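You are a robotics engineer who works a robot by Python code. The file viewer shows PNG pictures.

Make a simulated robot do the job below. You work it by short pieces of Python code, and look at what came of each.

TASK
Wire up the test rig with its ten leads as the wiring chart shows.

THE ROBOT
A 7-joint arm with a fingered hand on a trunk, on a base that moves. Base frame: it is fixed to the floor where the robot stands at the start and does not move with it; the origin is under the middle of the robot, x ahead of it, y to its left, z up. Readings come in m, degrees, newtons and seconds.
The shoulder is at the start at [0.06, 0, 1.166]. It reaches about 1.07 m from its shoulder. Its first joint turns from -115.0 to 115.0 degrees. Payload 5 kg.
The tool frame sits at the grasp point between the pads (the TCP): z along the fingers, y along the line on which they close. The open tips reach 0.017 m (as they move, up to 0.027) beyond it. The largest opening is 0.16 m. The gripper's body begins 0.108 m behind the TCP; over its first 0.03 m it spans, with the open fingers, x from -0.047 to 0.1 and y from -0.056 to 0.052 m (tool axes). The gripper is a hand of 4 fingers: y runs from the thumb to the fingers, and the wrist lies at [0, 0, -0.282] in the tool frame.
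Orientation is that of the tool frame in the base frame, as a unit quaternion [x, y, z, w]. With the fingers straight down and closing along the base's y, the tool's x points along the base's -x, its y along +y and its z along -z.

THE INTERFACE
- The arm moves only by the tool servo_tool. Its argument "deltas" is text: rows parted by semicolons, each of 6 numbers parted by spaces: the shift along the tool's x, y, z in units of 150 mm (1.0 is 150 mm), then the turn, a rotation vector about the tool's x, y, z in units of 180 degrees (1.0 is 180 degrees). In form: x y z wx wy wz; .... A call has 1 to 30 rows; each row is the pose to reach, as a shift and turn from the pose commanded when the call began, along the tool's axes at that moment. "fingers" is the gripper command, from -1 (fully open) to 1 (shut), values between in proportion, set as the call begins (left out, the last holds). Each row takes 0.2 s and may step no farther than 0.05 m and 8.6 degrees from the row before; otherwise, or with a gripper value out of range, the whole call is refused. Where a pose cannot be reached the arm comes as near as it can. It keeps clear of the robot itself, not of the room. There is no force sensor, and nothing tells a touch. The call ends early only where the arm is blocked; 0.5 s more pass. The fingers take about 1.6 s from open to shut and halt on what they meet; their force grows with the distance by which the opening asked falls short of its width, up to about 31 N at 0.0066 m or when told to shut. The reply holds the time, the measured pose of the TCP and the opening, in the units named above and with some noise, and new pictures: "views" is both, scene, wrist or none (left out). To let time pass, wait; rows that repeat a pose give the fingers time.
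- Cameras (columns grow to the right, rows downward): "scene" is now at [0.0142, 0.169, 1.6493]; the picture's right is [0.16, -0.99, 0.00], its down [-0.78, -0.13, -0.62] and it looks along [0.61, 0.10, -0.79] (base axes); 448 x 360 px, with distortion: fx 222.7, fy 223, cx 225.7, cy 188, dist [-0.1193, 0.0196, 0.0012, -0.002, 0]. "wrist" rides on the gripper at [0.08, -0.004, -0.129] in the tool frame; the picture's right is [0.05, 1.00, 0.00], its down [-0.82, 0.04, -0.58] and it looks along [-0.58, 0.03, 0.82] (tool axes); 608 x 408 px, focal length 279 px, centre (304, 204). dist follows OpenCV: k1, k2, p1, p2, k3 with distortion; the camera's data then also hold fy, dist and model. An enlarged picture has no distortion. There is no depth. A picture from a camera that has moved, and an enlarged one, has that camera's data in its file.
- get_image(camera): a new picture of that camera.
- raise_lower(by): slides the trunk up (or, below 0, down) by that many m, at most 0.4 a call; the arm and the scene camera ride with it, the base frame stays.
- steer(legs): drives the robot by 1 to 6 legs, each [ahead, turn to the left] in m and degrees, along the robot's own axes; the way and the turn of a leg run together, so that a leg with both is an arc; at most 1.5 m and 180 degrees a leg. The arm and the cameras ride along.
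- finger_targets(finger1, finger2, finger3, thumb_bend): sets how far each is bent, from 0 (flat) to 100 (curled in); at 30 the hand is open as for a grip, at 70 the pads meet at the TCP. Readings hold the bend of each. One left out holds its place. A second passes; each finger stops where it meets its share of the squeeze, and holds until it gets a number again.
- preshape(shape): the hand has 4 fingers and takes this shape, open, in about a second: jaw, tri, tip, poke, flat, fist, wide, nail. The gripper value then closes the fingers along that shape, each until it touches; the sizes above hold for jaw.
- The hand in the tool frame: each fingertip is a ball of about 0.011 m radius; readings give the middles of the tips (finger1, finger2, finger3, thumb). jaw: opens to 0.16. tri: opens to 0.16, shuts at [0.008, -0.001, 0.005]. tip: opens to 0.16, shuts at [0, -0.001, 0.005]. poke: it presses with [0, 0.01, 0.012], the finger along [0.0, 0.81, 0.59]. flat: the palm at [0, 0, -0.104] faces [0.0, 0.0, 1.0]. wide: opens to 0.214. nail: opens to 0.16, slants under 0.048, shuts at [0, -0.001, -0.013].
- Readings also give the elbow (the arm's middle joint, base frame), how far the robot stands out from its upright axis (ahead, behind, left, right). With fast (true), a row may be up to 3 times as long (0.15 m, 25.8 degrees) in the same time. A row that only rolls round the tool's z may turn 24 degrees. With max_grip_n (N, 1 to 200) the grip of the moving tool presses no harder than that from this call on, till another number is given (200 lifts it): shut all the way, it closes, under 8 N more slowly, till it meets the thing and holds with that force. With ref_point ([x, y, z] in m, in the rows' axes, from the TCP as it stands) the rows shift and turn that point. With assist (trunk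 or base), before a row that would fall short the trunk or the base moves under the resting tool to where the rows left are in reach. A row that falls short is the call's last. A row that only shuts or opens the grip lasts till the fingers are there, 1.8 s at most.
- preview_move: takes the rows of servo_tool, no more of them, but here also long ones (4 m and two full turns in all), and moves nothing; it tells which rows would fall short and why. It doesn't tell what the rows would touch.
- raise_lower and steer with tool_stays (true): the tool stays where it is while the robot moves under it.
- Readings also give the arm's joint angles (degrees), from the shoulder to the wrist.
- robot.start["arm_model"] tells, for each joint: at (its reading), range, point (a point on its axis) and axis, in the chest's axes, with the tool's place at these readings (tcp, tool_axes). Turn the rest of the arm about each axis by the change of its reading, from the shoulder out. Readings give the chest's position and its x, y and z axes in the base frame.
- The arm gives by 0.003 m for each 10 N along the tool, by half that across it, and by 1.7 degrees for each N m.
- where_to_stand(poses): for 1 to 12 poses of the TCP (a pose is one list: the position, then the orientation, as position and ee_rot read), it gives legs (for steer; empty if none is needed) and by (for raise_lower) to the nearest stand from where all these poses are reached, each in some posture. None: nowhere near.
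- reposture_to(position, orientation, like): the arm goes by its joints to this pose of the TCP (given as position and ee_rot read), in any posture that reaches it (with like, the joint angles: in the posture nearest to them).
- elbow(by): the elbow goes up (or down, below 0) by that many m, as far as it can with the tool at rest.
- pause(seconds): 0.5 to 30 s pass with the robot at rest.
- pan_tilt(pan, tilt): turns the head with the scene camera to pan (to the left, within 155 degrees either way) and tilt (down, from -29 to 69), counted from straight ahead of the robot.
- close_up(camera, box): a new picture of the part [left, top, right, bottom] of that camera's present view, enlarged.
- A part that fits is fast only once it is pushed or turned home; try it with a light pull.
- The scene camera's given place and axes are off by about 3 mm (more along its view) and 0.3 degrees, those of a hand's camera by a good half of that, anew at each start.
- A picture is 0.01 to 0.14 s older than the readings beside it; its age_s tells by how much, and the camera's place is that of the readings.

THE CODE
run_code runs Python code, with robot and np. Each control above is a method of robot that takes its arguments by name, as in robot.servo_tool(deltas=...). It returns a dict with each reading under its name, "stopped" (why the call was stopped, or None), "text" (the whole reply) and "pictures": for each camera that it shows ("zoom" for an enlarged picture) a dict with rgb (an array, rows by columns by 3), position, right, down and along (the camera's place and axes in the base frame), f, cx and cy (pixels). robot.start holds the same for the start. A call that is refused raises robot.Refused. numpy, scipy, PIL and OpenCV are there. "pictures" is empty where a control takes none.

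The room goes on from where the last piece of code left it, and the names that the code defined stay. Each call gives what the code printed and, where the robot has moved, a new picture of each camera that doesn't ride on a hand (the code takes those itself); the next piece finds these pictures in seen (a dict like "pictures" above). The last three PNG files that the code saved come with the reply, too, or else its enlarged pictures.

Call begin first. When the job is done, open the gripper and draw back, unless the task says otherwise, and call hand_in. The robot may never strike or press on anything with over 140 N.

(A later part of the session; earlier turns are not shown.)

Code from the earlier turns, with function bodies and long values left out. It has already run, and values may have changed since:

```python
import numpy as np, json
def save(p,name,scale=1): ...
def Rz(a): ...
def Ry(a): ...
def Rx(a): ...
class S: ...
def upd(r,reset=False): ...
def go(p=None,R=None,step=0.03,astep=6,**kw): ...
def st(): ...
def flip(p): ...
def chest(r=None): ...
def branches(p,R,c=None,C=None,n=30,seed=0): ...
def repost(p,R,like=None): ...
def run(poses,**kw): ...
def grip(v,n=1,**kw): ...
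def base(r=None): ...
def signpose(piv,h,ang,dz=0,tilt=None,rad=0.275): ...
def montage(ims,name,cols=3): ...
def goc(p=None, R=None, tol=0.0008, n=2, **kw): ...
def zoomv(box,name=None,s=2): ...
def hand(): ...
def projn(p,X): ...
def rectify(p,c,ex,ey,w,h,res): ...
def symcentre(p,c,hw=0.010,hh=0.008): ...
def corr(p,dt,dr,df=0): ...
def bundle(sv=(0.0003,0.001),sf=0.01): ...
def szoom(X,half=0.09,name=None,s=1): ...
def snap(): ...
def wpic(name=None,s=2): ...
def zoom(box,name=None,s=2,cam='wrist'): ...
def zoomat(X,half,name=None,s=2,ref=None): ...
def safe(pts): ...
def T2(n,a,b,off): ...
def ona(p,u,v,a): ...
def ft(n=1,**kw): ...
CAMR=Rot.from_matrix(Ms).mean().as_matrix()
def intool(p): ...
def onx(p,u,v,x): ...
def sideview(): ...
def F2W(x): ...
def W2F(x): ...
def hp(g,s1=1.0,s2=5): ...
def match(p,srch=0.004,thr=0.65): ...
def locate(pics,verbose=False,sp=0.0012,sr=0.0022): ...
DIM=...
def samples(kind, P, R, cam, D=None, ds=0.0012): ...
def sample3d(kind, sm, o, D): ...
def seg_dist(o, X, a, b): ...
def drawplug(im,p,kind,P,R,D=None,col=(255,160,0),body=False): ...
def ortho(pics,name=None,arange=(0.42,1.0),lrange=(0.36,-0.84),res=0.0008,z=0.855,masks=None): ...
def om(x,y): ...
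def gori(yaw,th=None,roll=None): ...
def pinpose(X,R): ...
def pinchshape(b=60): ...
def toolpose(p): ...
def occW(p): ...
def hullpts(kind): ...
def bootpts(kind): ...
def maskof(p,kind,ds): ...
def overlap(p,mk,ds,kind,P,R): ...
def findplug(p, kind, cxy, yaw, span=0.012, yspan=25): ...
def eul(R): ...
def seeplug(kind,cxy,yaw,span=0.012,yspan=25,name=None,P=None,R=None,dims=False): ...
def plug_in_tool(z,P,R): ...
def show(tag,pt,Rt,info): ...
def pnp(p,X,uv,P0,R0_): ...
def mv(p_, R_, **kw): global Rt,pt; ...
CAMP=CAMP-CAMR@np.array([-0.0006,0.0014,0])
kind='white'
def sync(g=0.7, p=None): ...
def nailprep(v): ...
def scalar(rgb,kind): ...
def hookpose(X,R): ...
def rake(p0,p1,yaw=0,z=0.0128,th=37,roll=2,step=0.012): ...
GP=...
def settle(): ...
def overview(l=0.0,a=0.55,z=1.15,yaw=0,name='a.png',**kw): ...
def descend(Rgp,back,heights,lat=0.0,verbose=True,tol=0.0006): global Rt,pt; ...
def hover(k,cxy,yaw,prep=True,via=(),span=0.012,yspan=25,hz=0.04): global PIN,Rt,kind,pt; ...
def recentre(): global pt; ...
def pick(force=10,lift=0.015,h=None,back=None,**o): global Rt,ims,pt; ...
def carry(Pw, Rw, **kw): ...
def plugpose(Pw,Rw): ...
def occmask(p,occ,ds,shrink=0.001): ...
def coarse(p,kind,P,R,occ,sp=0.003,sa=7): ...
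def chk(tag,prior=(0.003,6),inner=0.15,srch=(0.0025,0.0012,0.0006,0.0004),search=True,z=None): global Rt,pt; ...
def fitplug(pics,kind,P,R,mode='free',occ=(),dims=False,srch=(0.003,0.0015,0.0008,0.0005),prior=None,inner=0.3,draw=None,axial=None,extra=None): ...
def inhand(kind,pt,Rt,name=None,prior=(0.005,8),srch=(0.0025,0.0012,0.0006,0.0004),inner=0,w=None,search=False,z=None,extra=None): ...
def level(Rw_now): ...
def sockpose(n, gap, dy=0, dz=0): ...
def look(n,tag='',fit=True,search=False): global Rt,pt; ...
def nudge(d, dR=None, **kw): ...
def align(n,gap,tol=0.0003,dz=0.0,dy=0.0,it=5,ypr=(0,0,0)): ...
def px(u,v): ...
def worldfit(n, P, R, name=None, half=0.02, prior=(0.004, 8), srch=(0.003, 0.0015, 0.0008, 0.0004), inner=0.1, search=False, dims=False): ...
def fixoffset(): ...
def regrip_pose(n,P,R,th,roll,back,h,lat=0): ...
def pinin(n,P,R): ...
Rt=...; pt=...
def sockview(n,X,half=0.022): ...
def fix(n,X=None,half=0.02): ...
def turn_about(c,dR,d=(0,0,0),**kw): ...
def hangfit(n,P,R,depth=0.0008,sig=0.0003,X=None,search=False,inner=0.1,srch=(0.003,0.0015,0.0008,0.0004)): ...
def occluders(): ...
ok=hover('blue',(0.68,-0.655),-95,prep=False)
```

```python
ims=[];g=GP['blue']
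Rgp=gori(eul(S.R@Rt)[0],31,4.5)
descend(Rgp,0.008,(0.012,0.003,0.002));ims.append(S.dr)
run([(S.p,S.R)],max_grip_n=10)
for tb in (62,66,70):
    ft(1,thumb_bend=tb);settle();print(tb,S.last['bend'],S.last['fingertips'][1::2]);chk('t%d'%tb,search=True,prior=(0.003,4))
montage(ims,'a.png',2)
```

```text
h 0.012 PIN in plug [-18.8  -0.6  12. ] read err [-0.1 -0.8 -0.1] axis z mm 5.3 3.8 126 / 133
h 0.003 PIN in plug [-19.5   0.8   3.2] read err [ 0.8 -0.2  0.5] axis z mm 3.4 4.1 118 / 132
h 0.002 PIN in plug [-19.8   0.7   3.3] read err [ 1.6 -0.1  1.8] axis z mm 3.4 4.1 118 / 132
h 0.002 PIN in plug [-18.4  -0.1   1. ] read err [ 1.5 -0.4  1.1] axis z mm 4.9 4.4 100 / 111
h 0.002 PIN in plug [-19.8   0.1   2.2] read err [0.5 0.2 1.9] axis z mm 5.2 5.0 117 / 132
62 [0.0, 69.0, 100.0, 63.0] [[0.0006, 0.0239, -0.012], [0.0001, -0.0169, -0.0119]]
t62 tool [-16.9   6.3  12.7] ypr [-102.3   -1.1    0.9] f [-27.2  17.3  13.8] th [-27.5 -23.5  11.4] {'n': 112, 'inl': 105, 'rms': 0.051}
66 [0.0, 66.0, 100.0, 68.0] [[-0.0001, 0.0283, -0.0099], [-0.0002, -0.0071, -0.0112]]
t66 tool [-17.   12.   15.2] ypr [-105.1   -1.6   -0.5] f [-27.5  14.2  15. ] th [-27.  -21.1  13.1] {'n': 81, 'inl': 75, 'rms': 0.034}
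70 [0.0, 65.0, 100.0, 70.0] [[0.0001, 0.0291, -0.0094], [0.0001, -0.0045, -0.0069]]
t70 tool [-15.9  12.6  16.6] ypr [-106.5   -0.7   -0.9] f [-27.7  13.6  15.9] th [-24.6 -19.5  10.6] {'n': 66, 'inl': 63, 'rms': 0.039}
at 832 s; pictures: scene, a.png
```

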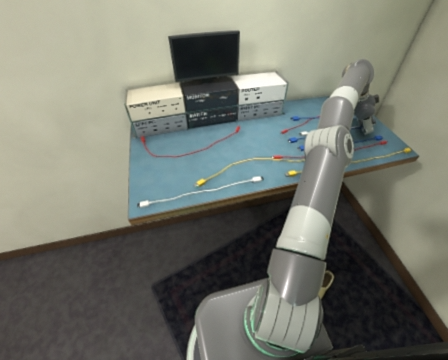

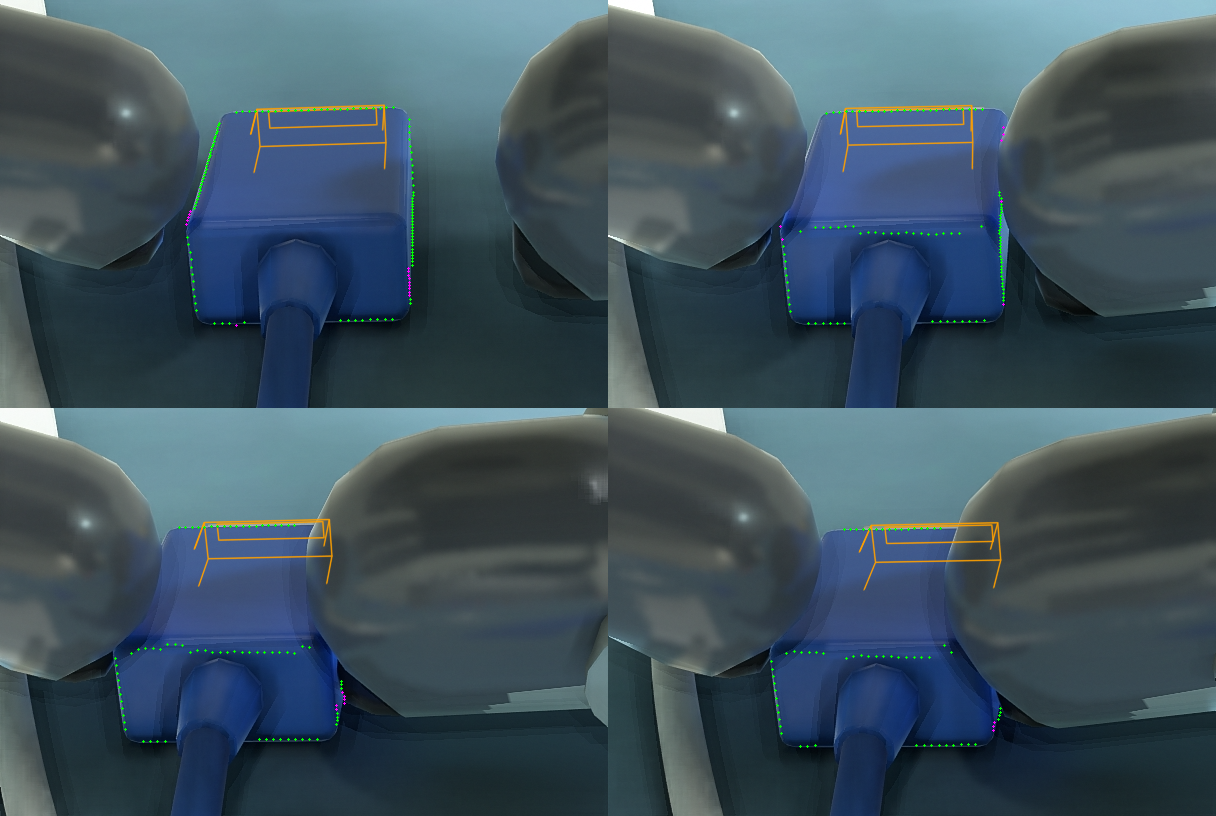

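```python
ims=[]
go(S.p+[0,0,0.006],step=0.003);settle();print(S.last['fingertips'][1::2]);chk('l6',prior=(0.003,8))
go(S.p+[0,0,0.015],step=0.005);settle();print(S.last['fingertips'][1::2]);chk('l21',prior=(0.003,8))
robot.pause(seconds=4);settle();print(S.last['fingertips'][1::2]);chk('wait',prior=(0.003,8))
montage(ims,'a.png',2);save(S.w,'w.png')
```

```text
[[0.0003, 0.0296, -0.0095], [-0.0003, -0.0052, -0.0063]]
l6 tool [-16.   13.3  19.4] ypr [-105.4   -1.3    5.1] f [-29.   15.5  17. ] th [-25.7 -19.2  14.8] {'n': 85, 'inl': 75, 'rms': 0.042}
[[0.0002, 0.0267, -0.0092], [0.0, -0.0053, -0.006]]
l21 tool [-15.7  14.6  18. ] ypr [-100.8   -4.6   15.9] f [-25.7  16.6  14.1] th [-25.8 -15.3  17.8] {'n': 76, 'inl': 75, 'rms': 0.039}
[[0.0002, 0.0267, -0.0092], [0.0, -0.0053, -0.006]]
wait tool [-15.8  14.6  18.1] ypr [-100.6   -4.7   15.9] f [-25.8  16.7  14.2] th [-25.9 -15.3  18. ] {'n': 76, 'inl': 76, 'rms': 0.039}
at 839 s; pictures: scene, a.png, w.png
```

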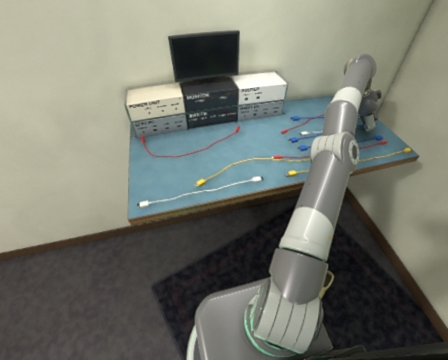

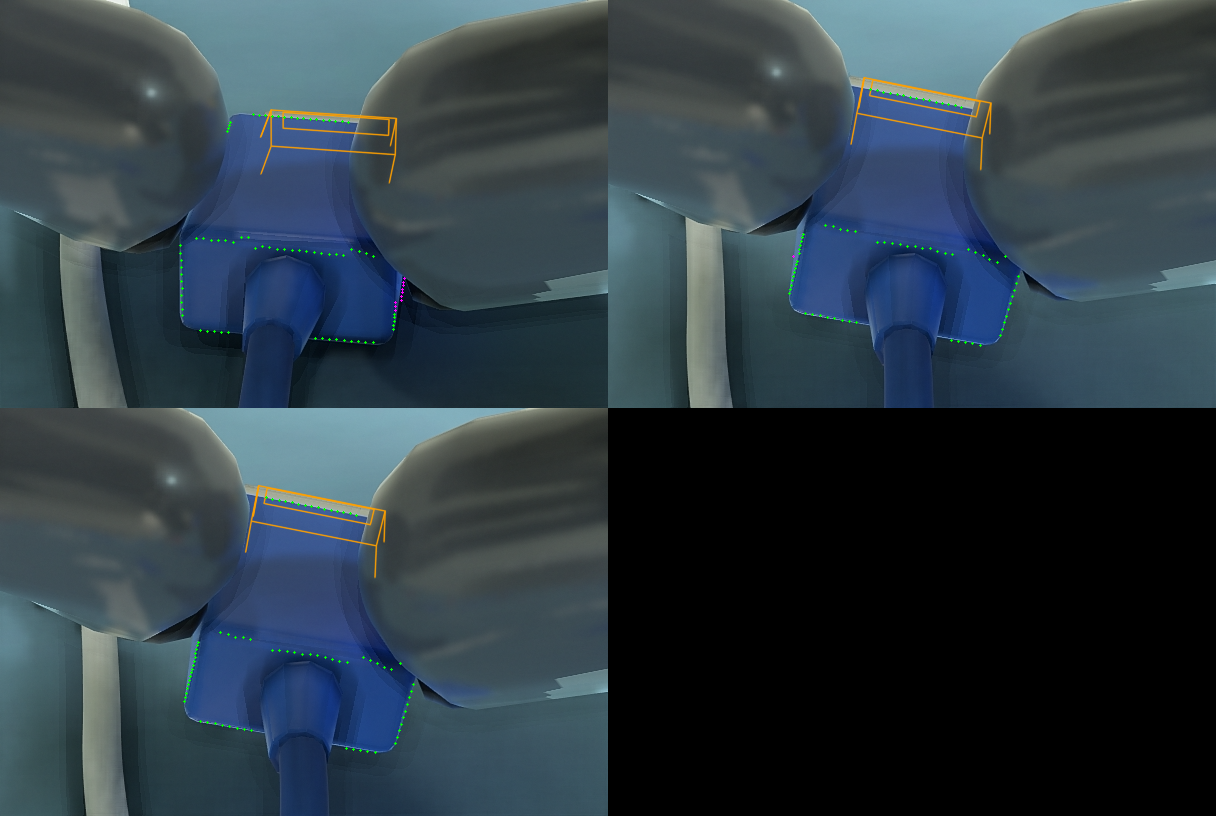

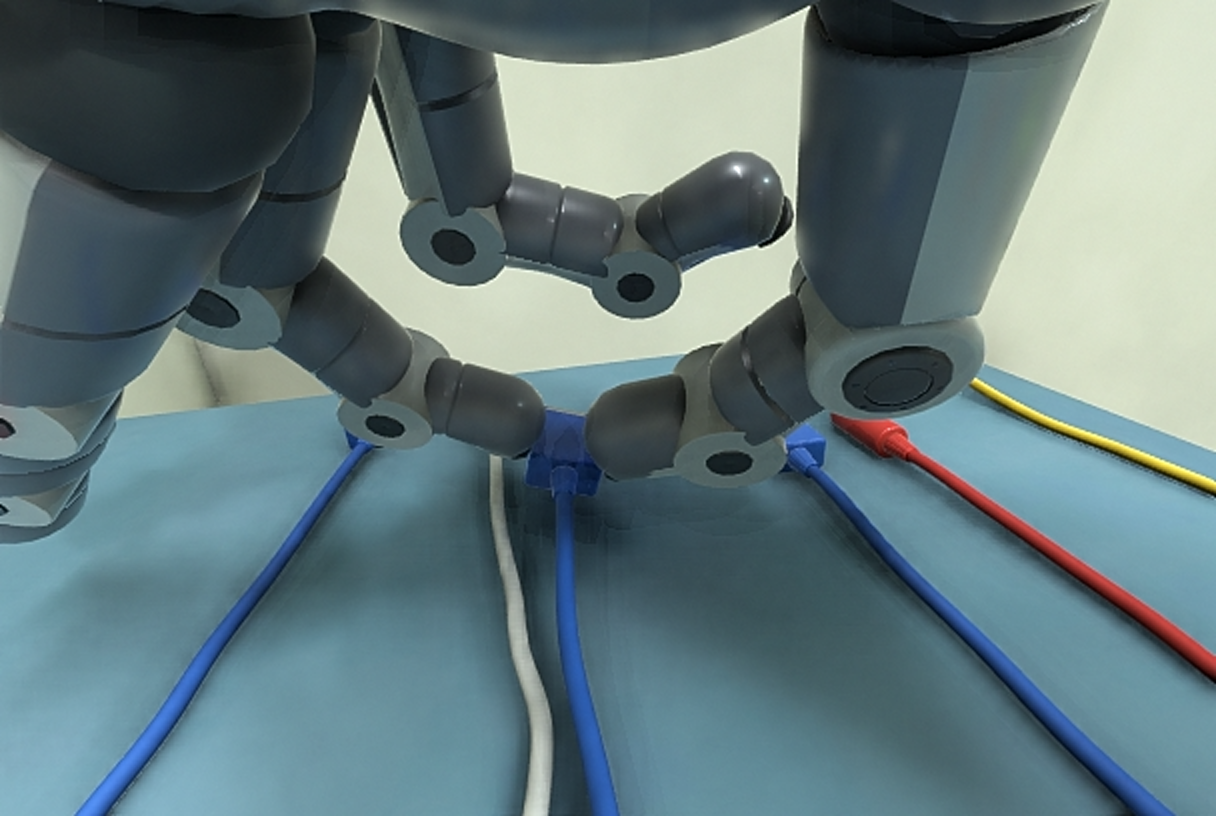

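```python
ims=[]
go(S.p+[0,0,-0.008],step=0.004)
for tb in (72,74):
    ft(1,thumb_bend=tb);settle();print(tb,S.last['bend'],S.last['fingertips'][1::2]);chk('t%d'%tb,search=True,prior=(0.003,8),inner=0)
montage(ims,'a.png',2)
```

```text
72 [0.0, 65.0, 100.0, 74.0] [[0.0008, 0.0289, -0.0105], [-0.0004, -0.0032, -0.0052]]
t72 tool [-16.1  17.9  18.8] ypr [-98.6  -4.9  15.4] f [-27.1  16.8  15.7] th [-26.5 -15.6  17.9] {'n': 56, 'inl': 53, 'rms': 0.009}
74 [0.0, 65.0, 100.0, 74.0] [[0.0008, 0.0289, -0.0105], [-0.0004, -0.0032, -0.0052]]
t74 tool [-16.1  17.   19.2] ypr [-100.1   -4.5   15.7] f [-27.7  17.2  15.8] th [-26.3 -15.3  18.1] {'n': 56, 'inl': 54, 'rms': 0.025}
at 842 s; pictures: scene, a.png
```

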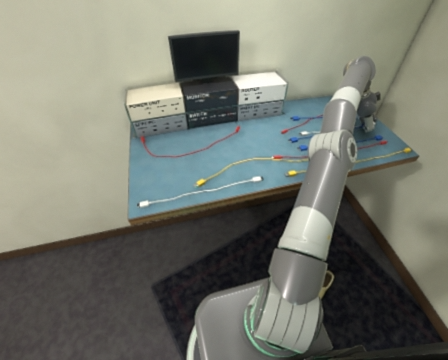

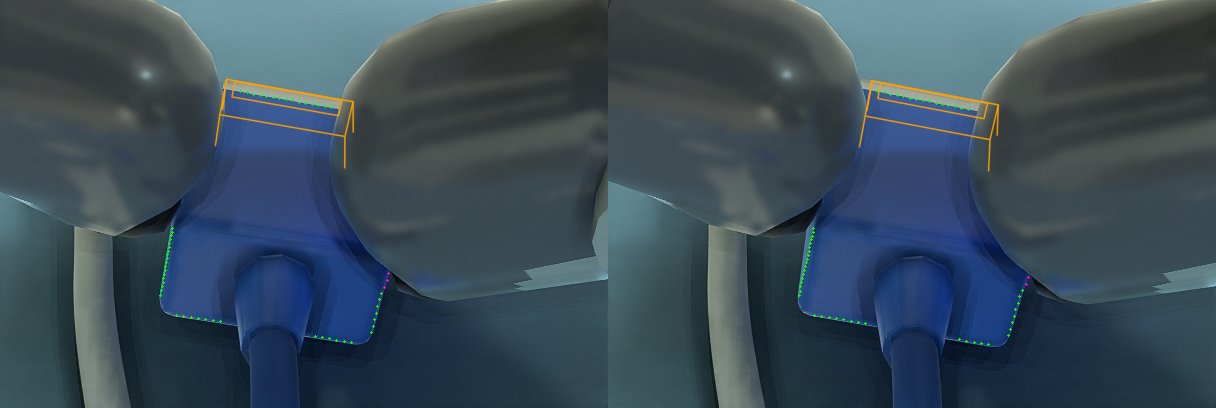

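```python
go(S.p+[-0.02,0.0,0.045],Rz(10)@S.R,step=0.01,astep=4);settle();sync(0.8)
Pp,Rp,info=seeplug('blue',(0.613,-0.668),-88,0.008,10);print(Pp,eul(Rp),info)
save(S.w,'w.png');ims=[S.dr];chk('held',inner=0,search=False);montage(ims,'a.png',2)
```

```text
[ 0.61266223 -0.68364457  0.85645   ] [-90.62579737   0.           0.        ] {'n': 157, 'inl': 105, 'rms': 0.059}
held tool [-15.5  16.7  18.2] ypr [-90.4  -4.4  15.6] f [-26.7  17.1  15.2] th [-25.1 -15.3  17.4] {'n': 56, 'inl': 55, 'rms': 0.034}
at 844 s; pictures: scene, w.png, a.png
```

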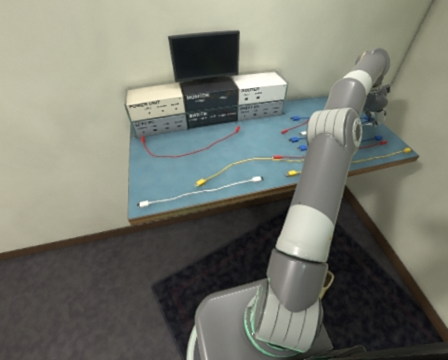

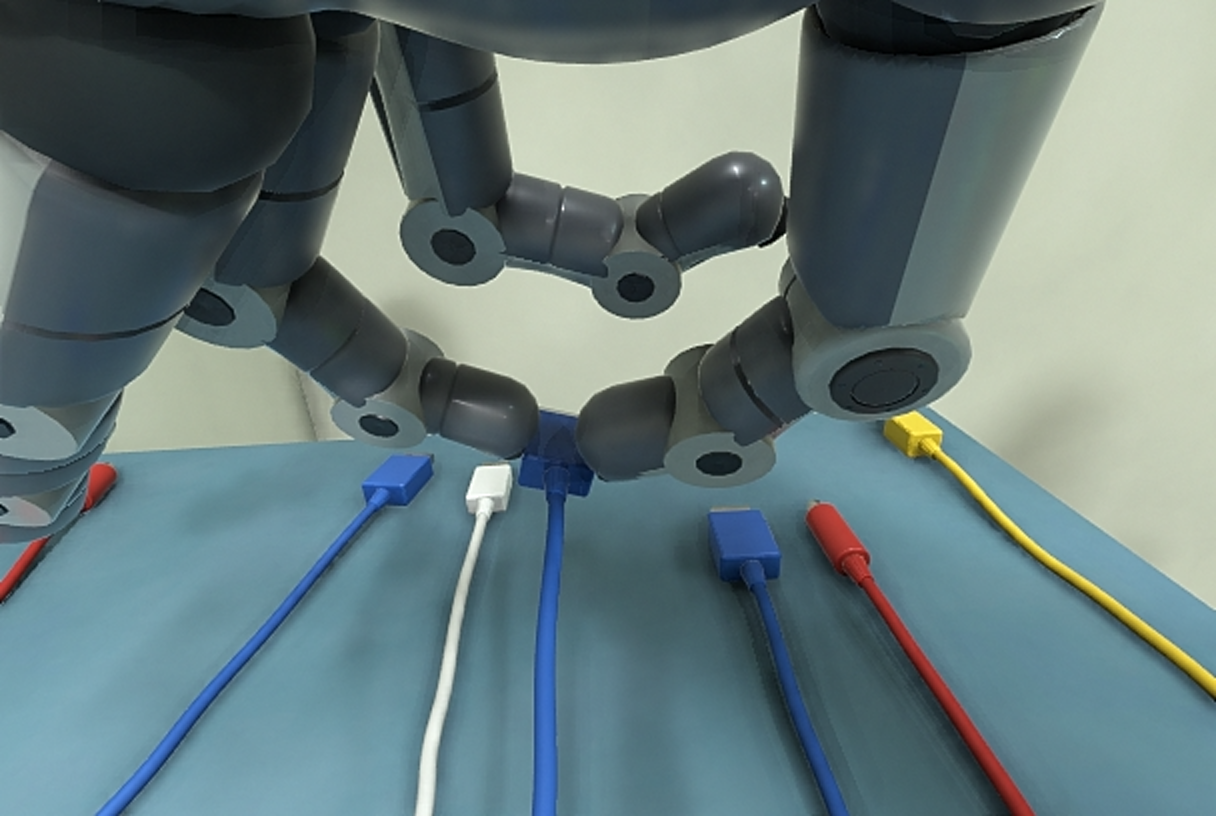

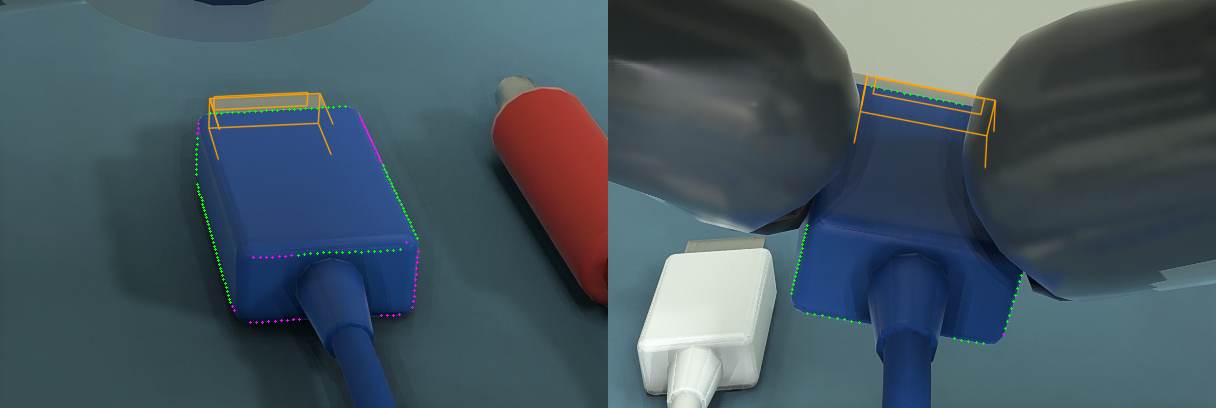

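```python
def seefree(k,cxy,yaw,span=0.008,yspan=12):
    P,R,info=seeplug(k,cxy,yaw,span,yspan);dr=[]
    P,R,info=fitplug([S.z],k,P,R,occ=occW(S.z),srch=(0.0015,0.0008,0.0004),inner=0,prior=(0.004,1.0),draw=dr)
    if dr: S.dr=dr[0]
    # express in the commanded frame
    t,Rc=toolpose(S.z);P,R=S.p+S.R@Rc.T@(P-t),S.R@Rc.T@R
    print(k,'at',P.round(4),eul(R).round(1),info);return P,R
ims=[]
Pp,Rp=seefree('blue',(0.613,-0.670),-90);ims.append(S.dr)
yp=eul(Rp)[0];Rw=Rz(yp)@Ry(-1)@Rx(9.5)
top=Pp+Rz(yp)@[-0.002,0,0.0103+0.0017]
carry(top+[0,0,0.02],Rw,step=0.015,astep=4);carry(top+[0,0,0.006],Rw,step=0.005);settle()
ims.append(zoomat(top,0.03,s=1)['rgb'])
carry(top+[0,0,0.0005],Rw,step=0.003);settle();st()
ims.append(zoomat(top,0.03,s=1)['rgb'])
montage(ims,'a.png',2)
```

```text
blue at [ 0.6123 -0.6846  0.8559] [-90.6   0.7  -0.4] {'n': 132, 'inl': 128, 'rms': 0.037}
t 848.5 p [ 0.5982 -0.6591  0.8803] err mm [0.8 0.3 2.6] rot err [-0.21  0.11 -0.4 ] w 0.119 q [33.9, 55.1, -36.1, 43.3, -13.0, 79.1, -71.7] trunk [-0.515, 0.475]
at 848 s; pictures: scene, a.png
```

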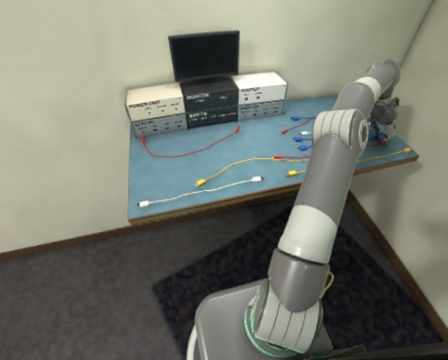

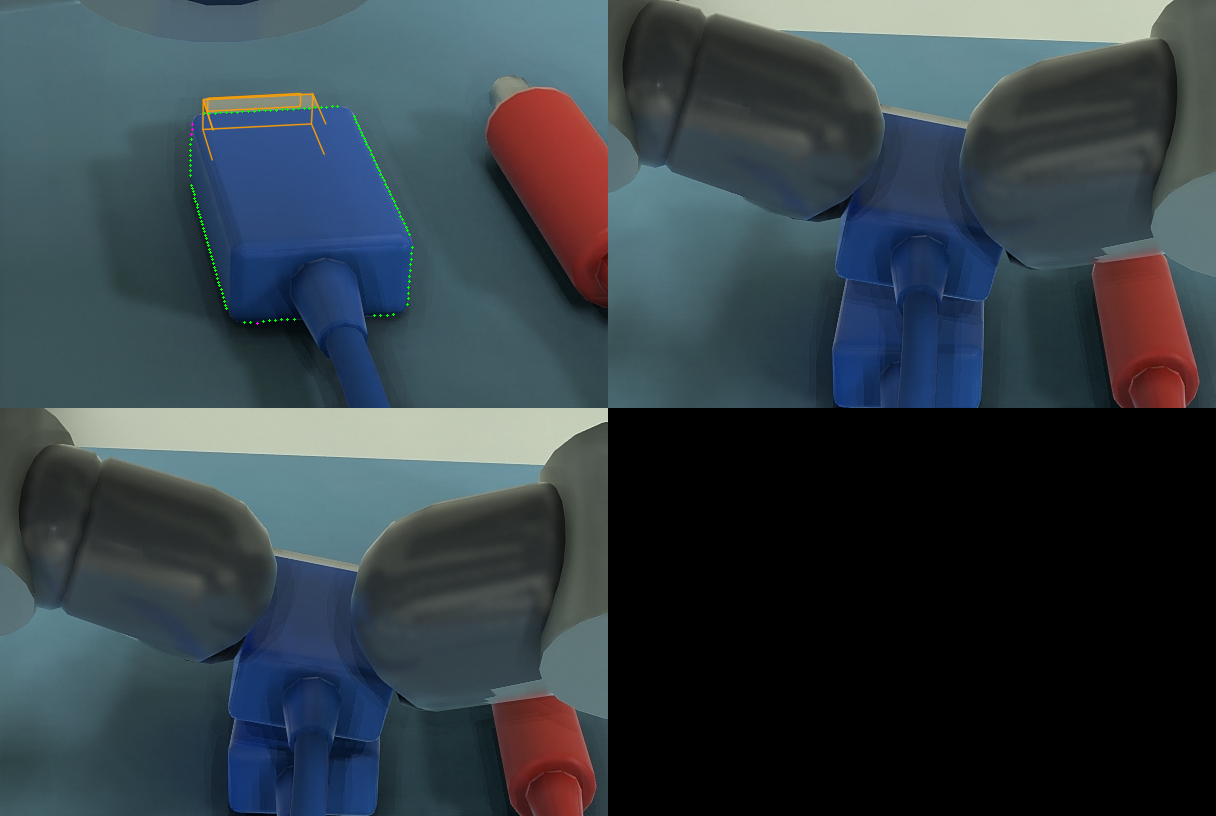

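```python
ims=[]
go(S.p+Rz(yp)@[0,0.004,0.0005],step=0.003)
ft(1,thumb_bend=62);settle();ims.append(zoomat(top,0.03,s=1)['rgb'])
ft(1,thumb_bend=56)
go(S.p+Rz(yp)@[0,0.003,0.002],step=0.003)
go(S.p+Rz(yp)@[-0.01,0.0,0.04],step=0.01);settle();ims.append(zoomat(top,0.03,s=1)['rgb'])
def tipprep(b2=60,bt=60):
    upd(robot.preshape(shape='tip'));grip(0.62,2,max_grip_n=200)
    for k in range(7):
        ft(1,finger3=100,finger1=0,finger2=b2,thumb_bend=bt)
        if S.last['bend'][2]>=99: break
    print('prep',k+1,S.last['bend'],S.last['fingertips'])
montage(ims,'a.png',2)
```

```text
at 855 s; pictures: scene, a.png
```

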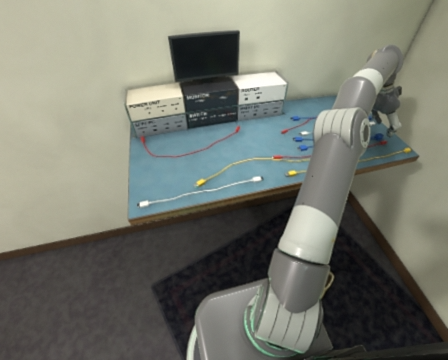

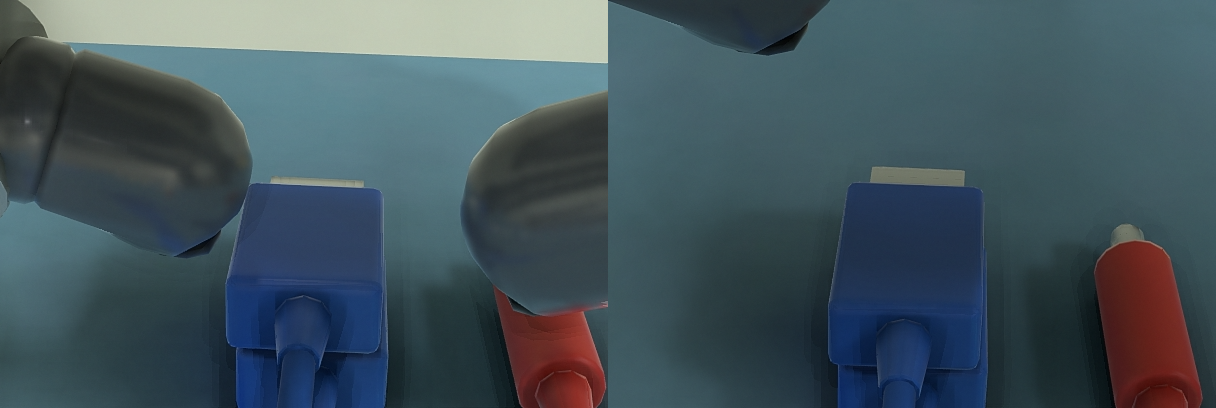

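```python
ims=[]
for k in range(3): ft(1,finger2=62,thumb_bend=63)
print(S.last['bend'],S.last['fingertips'])
PIN=np.array([0,0.0005,0.0055])
def refit(Pw,Rw,prior=(0.004,3),inner=0.0,srch=(0.0025,0.0012,0.0006,0.0004),search=False):
    # plug lying still: Pw,Rw in the commanded frame
    global pt,Rt
    pt,Rt=S.R.T@(Pw-S.p),S.R.T@Rw
    pt,Rt,info=inhand(kind,pt,Rt,prior=prior,inner=inner,srch=srch,search=search)
    Pw,Rw=S.p+S.R@pt,S.R@Rt
    print('plug',Pw.round(4),eul(Rw).round(1),'PIN in plug',(Rt.T@(PIN-pt)*1e3).round(1),info);ims.append(S.dr)
    return Pw,Rw
def grasp_pose(Pw,Rw,th,roll,back,h,lat=0,follow=True):
    y,p_,r_=eul(Rw);Rw2=Rz(y)@Ry(p_)
    return pinpose(Pw+Rw2@[-(DIM[kind]['L']-back),lat,h],Rw2@gori(0,th,roll))
Pw,Rw=Pp+Rz(yp)@[-0.002,0.001,0.0103],Rz(yp)
go(*grasp_pose(Pw,Rw,30,4.5,0.007,0.025),step=0.01,astep=4);settle()
Pw,Rw=refit(Pw,Rw,prior=(0.004,1.5))
go(*grasp_pose(Pw,Rw,30,4.5,0.007,0.010),step=0.008,astep=4);settle()
Pw,Rw=refit(Pw,Rw,prior=(0.004,1.5))
montage(ims,'a.png',2)
```

```text
[0.0, 66.0, 100.0, 63.0] [[0.0304, 0.1262, -0.0174], [-0.0012, 0.021, 0.0015], [-0.0296, -0.0253, -0.0525], [0.0004, -0.0263, 0.0033]]
plug [ 0.6152 -0.6785  0.8676] [-89.9   3.6   0. ] PIN in plug [-17.5  -1.6  22.6] {'n': 130, 'inl': 95, 'rms': 0.034}
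plug [ 0.6145 -0.6777  0.867 ] [-90.3   3.7   0.3] PIN in plug [-19.5   0.6  10.6] {'n': 130, 'inl': 96, 'rms': 0.029}
at 862 s; pictures: scene, a.png
```

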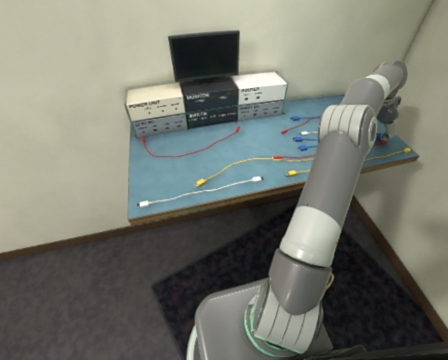

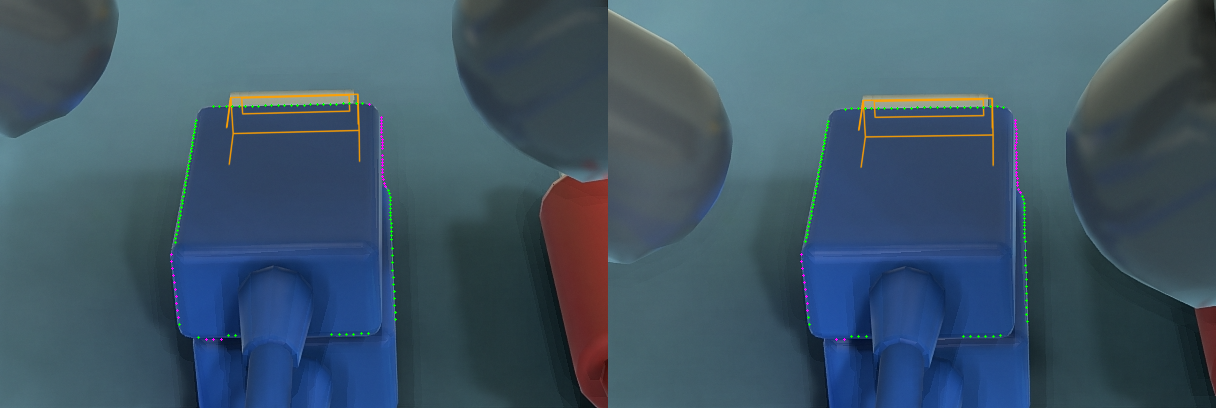

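```python
ims=[]
def incmd(z):
    q=dict(z);q['position']=S.p+S.R@CAMP;q['right'],q['down'],q['along']=(S.R@CAMR).T;return q
def refit_flat(Pw,Rw,srch=(0.0025,0.0012,0.0006,0.0004),inner=0.0):
    global pt,Rt
    w=wpic();S.w=w;t,R=toolpose(w)
    z=zoomat(t+R@S.R.T@(Pw-Rw@[DIM[kind]['L']/2,0,0]-S.p),0.02,ref=w,s=1);S.z=z;q=incmd(z);dr=[]
    Pw,Rw,info=fitplug([q],kind,Pw,Rw,mode='table',occ=occW(q),srch=srch,inner=inner,draw=dr)
    pt,Rt=S.R.T@(Pw-S.p),S.R.T@Rw;S.dr=dr[0] if dr else z['rgb'];ims.append(S.dr)
    print('plug',Pw.round(4),eul(Rw).round(1),'PIN in plug',(Rt.T@(PIN-pt)*1e3).round(1),info,'read err',((S.mp-S.p)*1e3).round(1))
    return Pw,Rw
for k in range(3):
    ft(1,finger2=62)
print(S.last['bend'],S.last['fingertips'])
sync(0.8)
Pw,Rw=refit_flat(Pp+Rz(yp)@[-0.003,0.001,0.0103],Rz(yp))
go(*grasp_pose(Pw,Rw,30,4.5,0.007,0.003),step=0.004,astep=4);settle()
Pw,Rw=refit_flat(Pw,Rw)
go(*grasp_pose(Pw,Rw,30,4.5,0.007,0.001),step=0.004,astep=4,max_grip_n=20);settle()
Pw,Rw=refit_flat(Pw,Rw)
montage(ims,'a.png',2);save(S.w,'w.png')
```

```text
[0.0, 62.0, 100.0, 63.0] [[0.0304, 0.1262, -0.0174], [0.0, 0.0263, 0.0061], [-0.0296, -0.0253, -0.0525], [0.0004, -0.0263, 0.0033]]
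plug [ 0.6133 -0.6842  0.8662] [-91.   0.   0.] PIN in plug [-24.2  -0.4  14.8] {'n': 133, 'inl': 90, 'rms': 0.061} read err [-0.   0.1  0.9]
plug [ 0.6124 -0.6859  0.8662] [-91.2   0.    0. ] PIN in plug [-21.9   0.8   3. ] {'n': 132, 'inl': 104, 'rms': 0.054} read err [0.7 1.3 0.1]
plug [ 0.6127 -0.6836  0.8662] [-90.3   0.    0. ] PIN in plug [-17.8   0.    1. ] {'n': 131, 'inl': 62, 'rms': 0.059} read err [0.4 2.4 0.6]
at 867 s; pictures: scene, a.png, w.png
```

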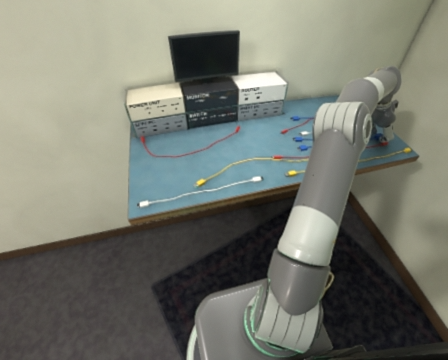

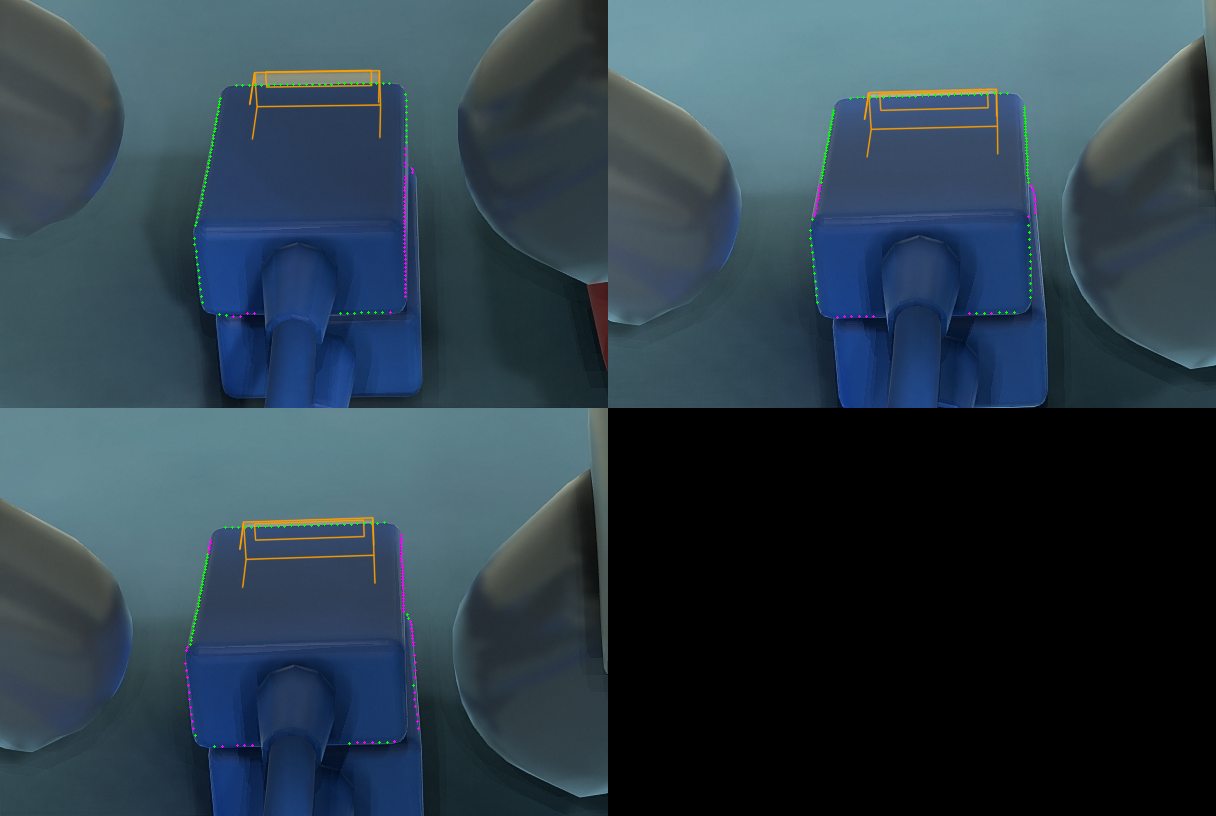

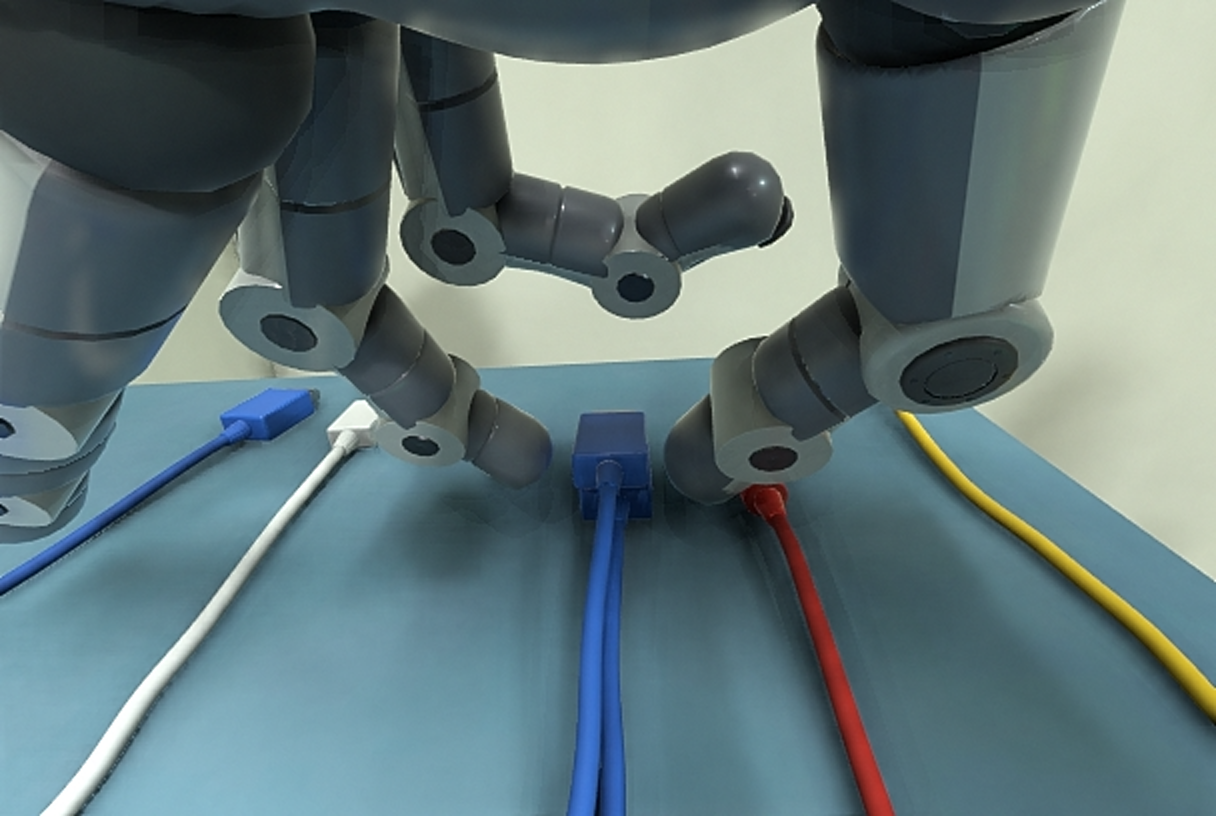

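```python
ims=[]
ft(1,finger2=72,thumb_bend=73);settle();print(S.last['bend'],S.last['fingertips'][1::2]);chk('shut',inner=0,search=False,prior=(0.004,3))
go(S.p+[0,0,0.02],step=0.005);settle();print(S.last['fingertips'][1::2]);chk('lift',inner=0,search=True,prior=(0.004,8))
robot.pause(seconds=5);settle();print(S.last['fingertips'][1::2]);chk('wait',inner=0,search=False,prior=(0.004,8))
montage(ims,'a.png',2)
```

```text
[0.0, 62.0, 100.0, 70.0] [[0.0002, 0.024, 0.0085], [0.0007, -0.0118, 0.0039]]
shut tool [-15.3   3.4  15.4] ypr [-89.7   0.9  -2.7] f [-16.3  21.1   0.6] th [-20.  -14.8  -0.2] {'n': 25, 'inl': 24, 'rms': 0.028}
[[0.0003, 0.0261, 0.0086], [0.0007, -0.0118, 0.0039]]
lift tool [-5.7 11.4 25.2] ypr [-70.5  12.    6.4] f [-10.2  18.7   8.6] th [-26.1 -16.   10. ] {'n': 25, 'inl': 16, 'rms': 0.041}
[[0.0003, 0.0261, 0.0086], [0.0007, -0.0118, 0.0039]]
wait tool [-5.  11.2 23.9] ypr [-71.2  10.1   6.2] f [-8.7 18.4  8.4] th [-24.2 -16.4  10.3] {'n': 29, 'inl': 20, 'rms': 0.046}
at 876 s; pictures: scene, a.png
```

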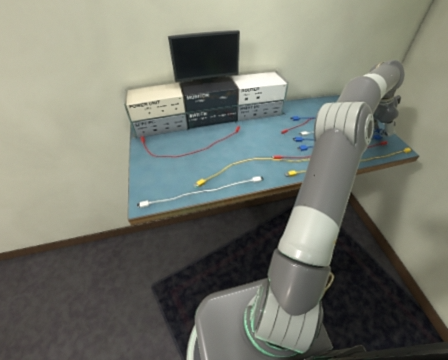

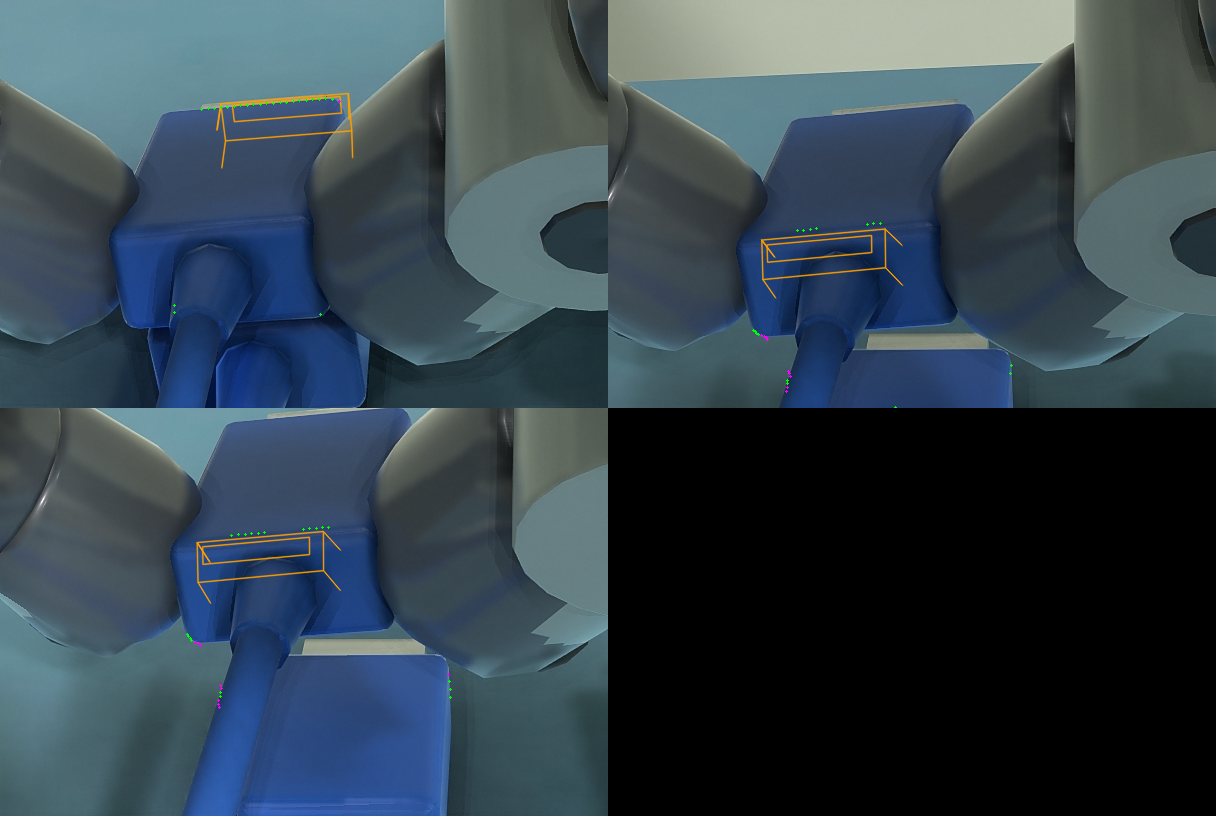

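```python
def occluders():
    f=np.array(S.last['fingertips'])
    if f[1][2]>0 and f[3][2]>-0.002:   # tip pinch
        return [(f[1],f[1]+[0,0.016,-0.020],0.0092),(f[3],f[3]+[0,-0.012,-0.016],0.0105)]
    return [(f[1],f[1]+[0,0.026,-0.008],0.0108),(f[3],f[3]+[0,-0.021,-0.007],0.0136),(f[1]+[0,-0.003,0.010],f[1]+[0,0,0.010],0.005),(f[3]+[0,0.005,0.012],f[3]+[0,0,0.012],0.005)]
def seed(th=30,back=0.006,yaw=0,roll=0,h=0.0):
    # plug pose in the tool from the pads' places
    global pt,Rt
    f=np.array(S.last['fingertips']);c=(f[1]+f[3])/2+[0,0.0008,0]
    Rt=(Rz(yaw)@gori(0,th,0)).T@Rx(roll)
    Rt=gori(0,th,0).T@Rz(yaw)@Rx(roll)
    pt=c+Rt@[DIM[kind]['L']-back,0,-h]
ims=[]
go(S.p+[0.02,0.03,0.06],step=0.015);settle()
seed(30,0.005,-6,-9);chk('fit',inner=0,search=True,prior=(0.004,8))
chk('fit',inner=0,search=False,prior=(0.004,8))
print(S.last['fingertips'][1::2],eul(gori(0,30,0)@Rt))
save(S.dr,'a.png',2)
```

```text
fit tool [-10.8   9.3  32.7] ypr [-88.6  27.9  -1.4] f [-26.3  16.4   5.3] th [-30.6 -21.5   3. ] {'n': 21, 'inl': 15, 'rms': 0.028}
fit tool [-9.9  9.3 35.2] ypr [-87.7  32.1  -0.7] f [-28.1  16.6   5.2] th [-32.8 -21.2   2.8] {'n': 70, 'inl': 56, 'rms': 0.045}
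[[0.0003, 0.0261, 0.0086], [0.0007, -0.0118, 0.0039]] [ 0.65838875 32.2300787  -5.97527329]
at 878 s; pictures: scene, a.png
```

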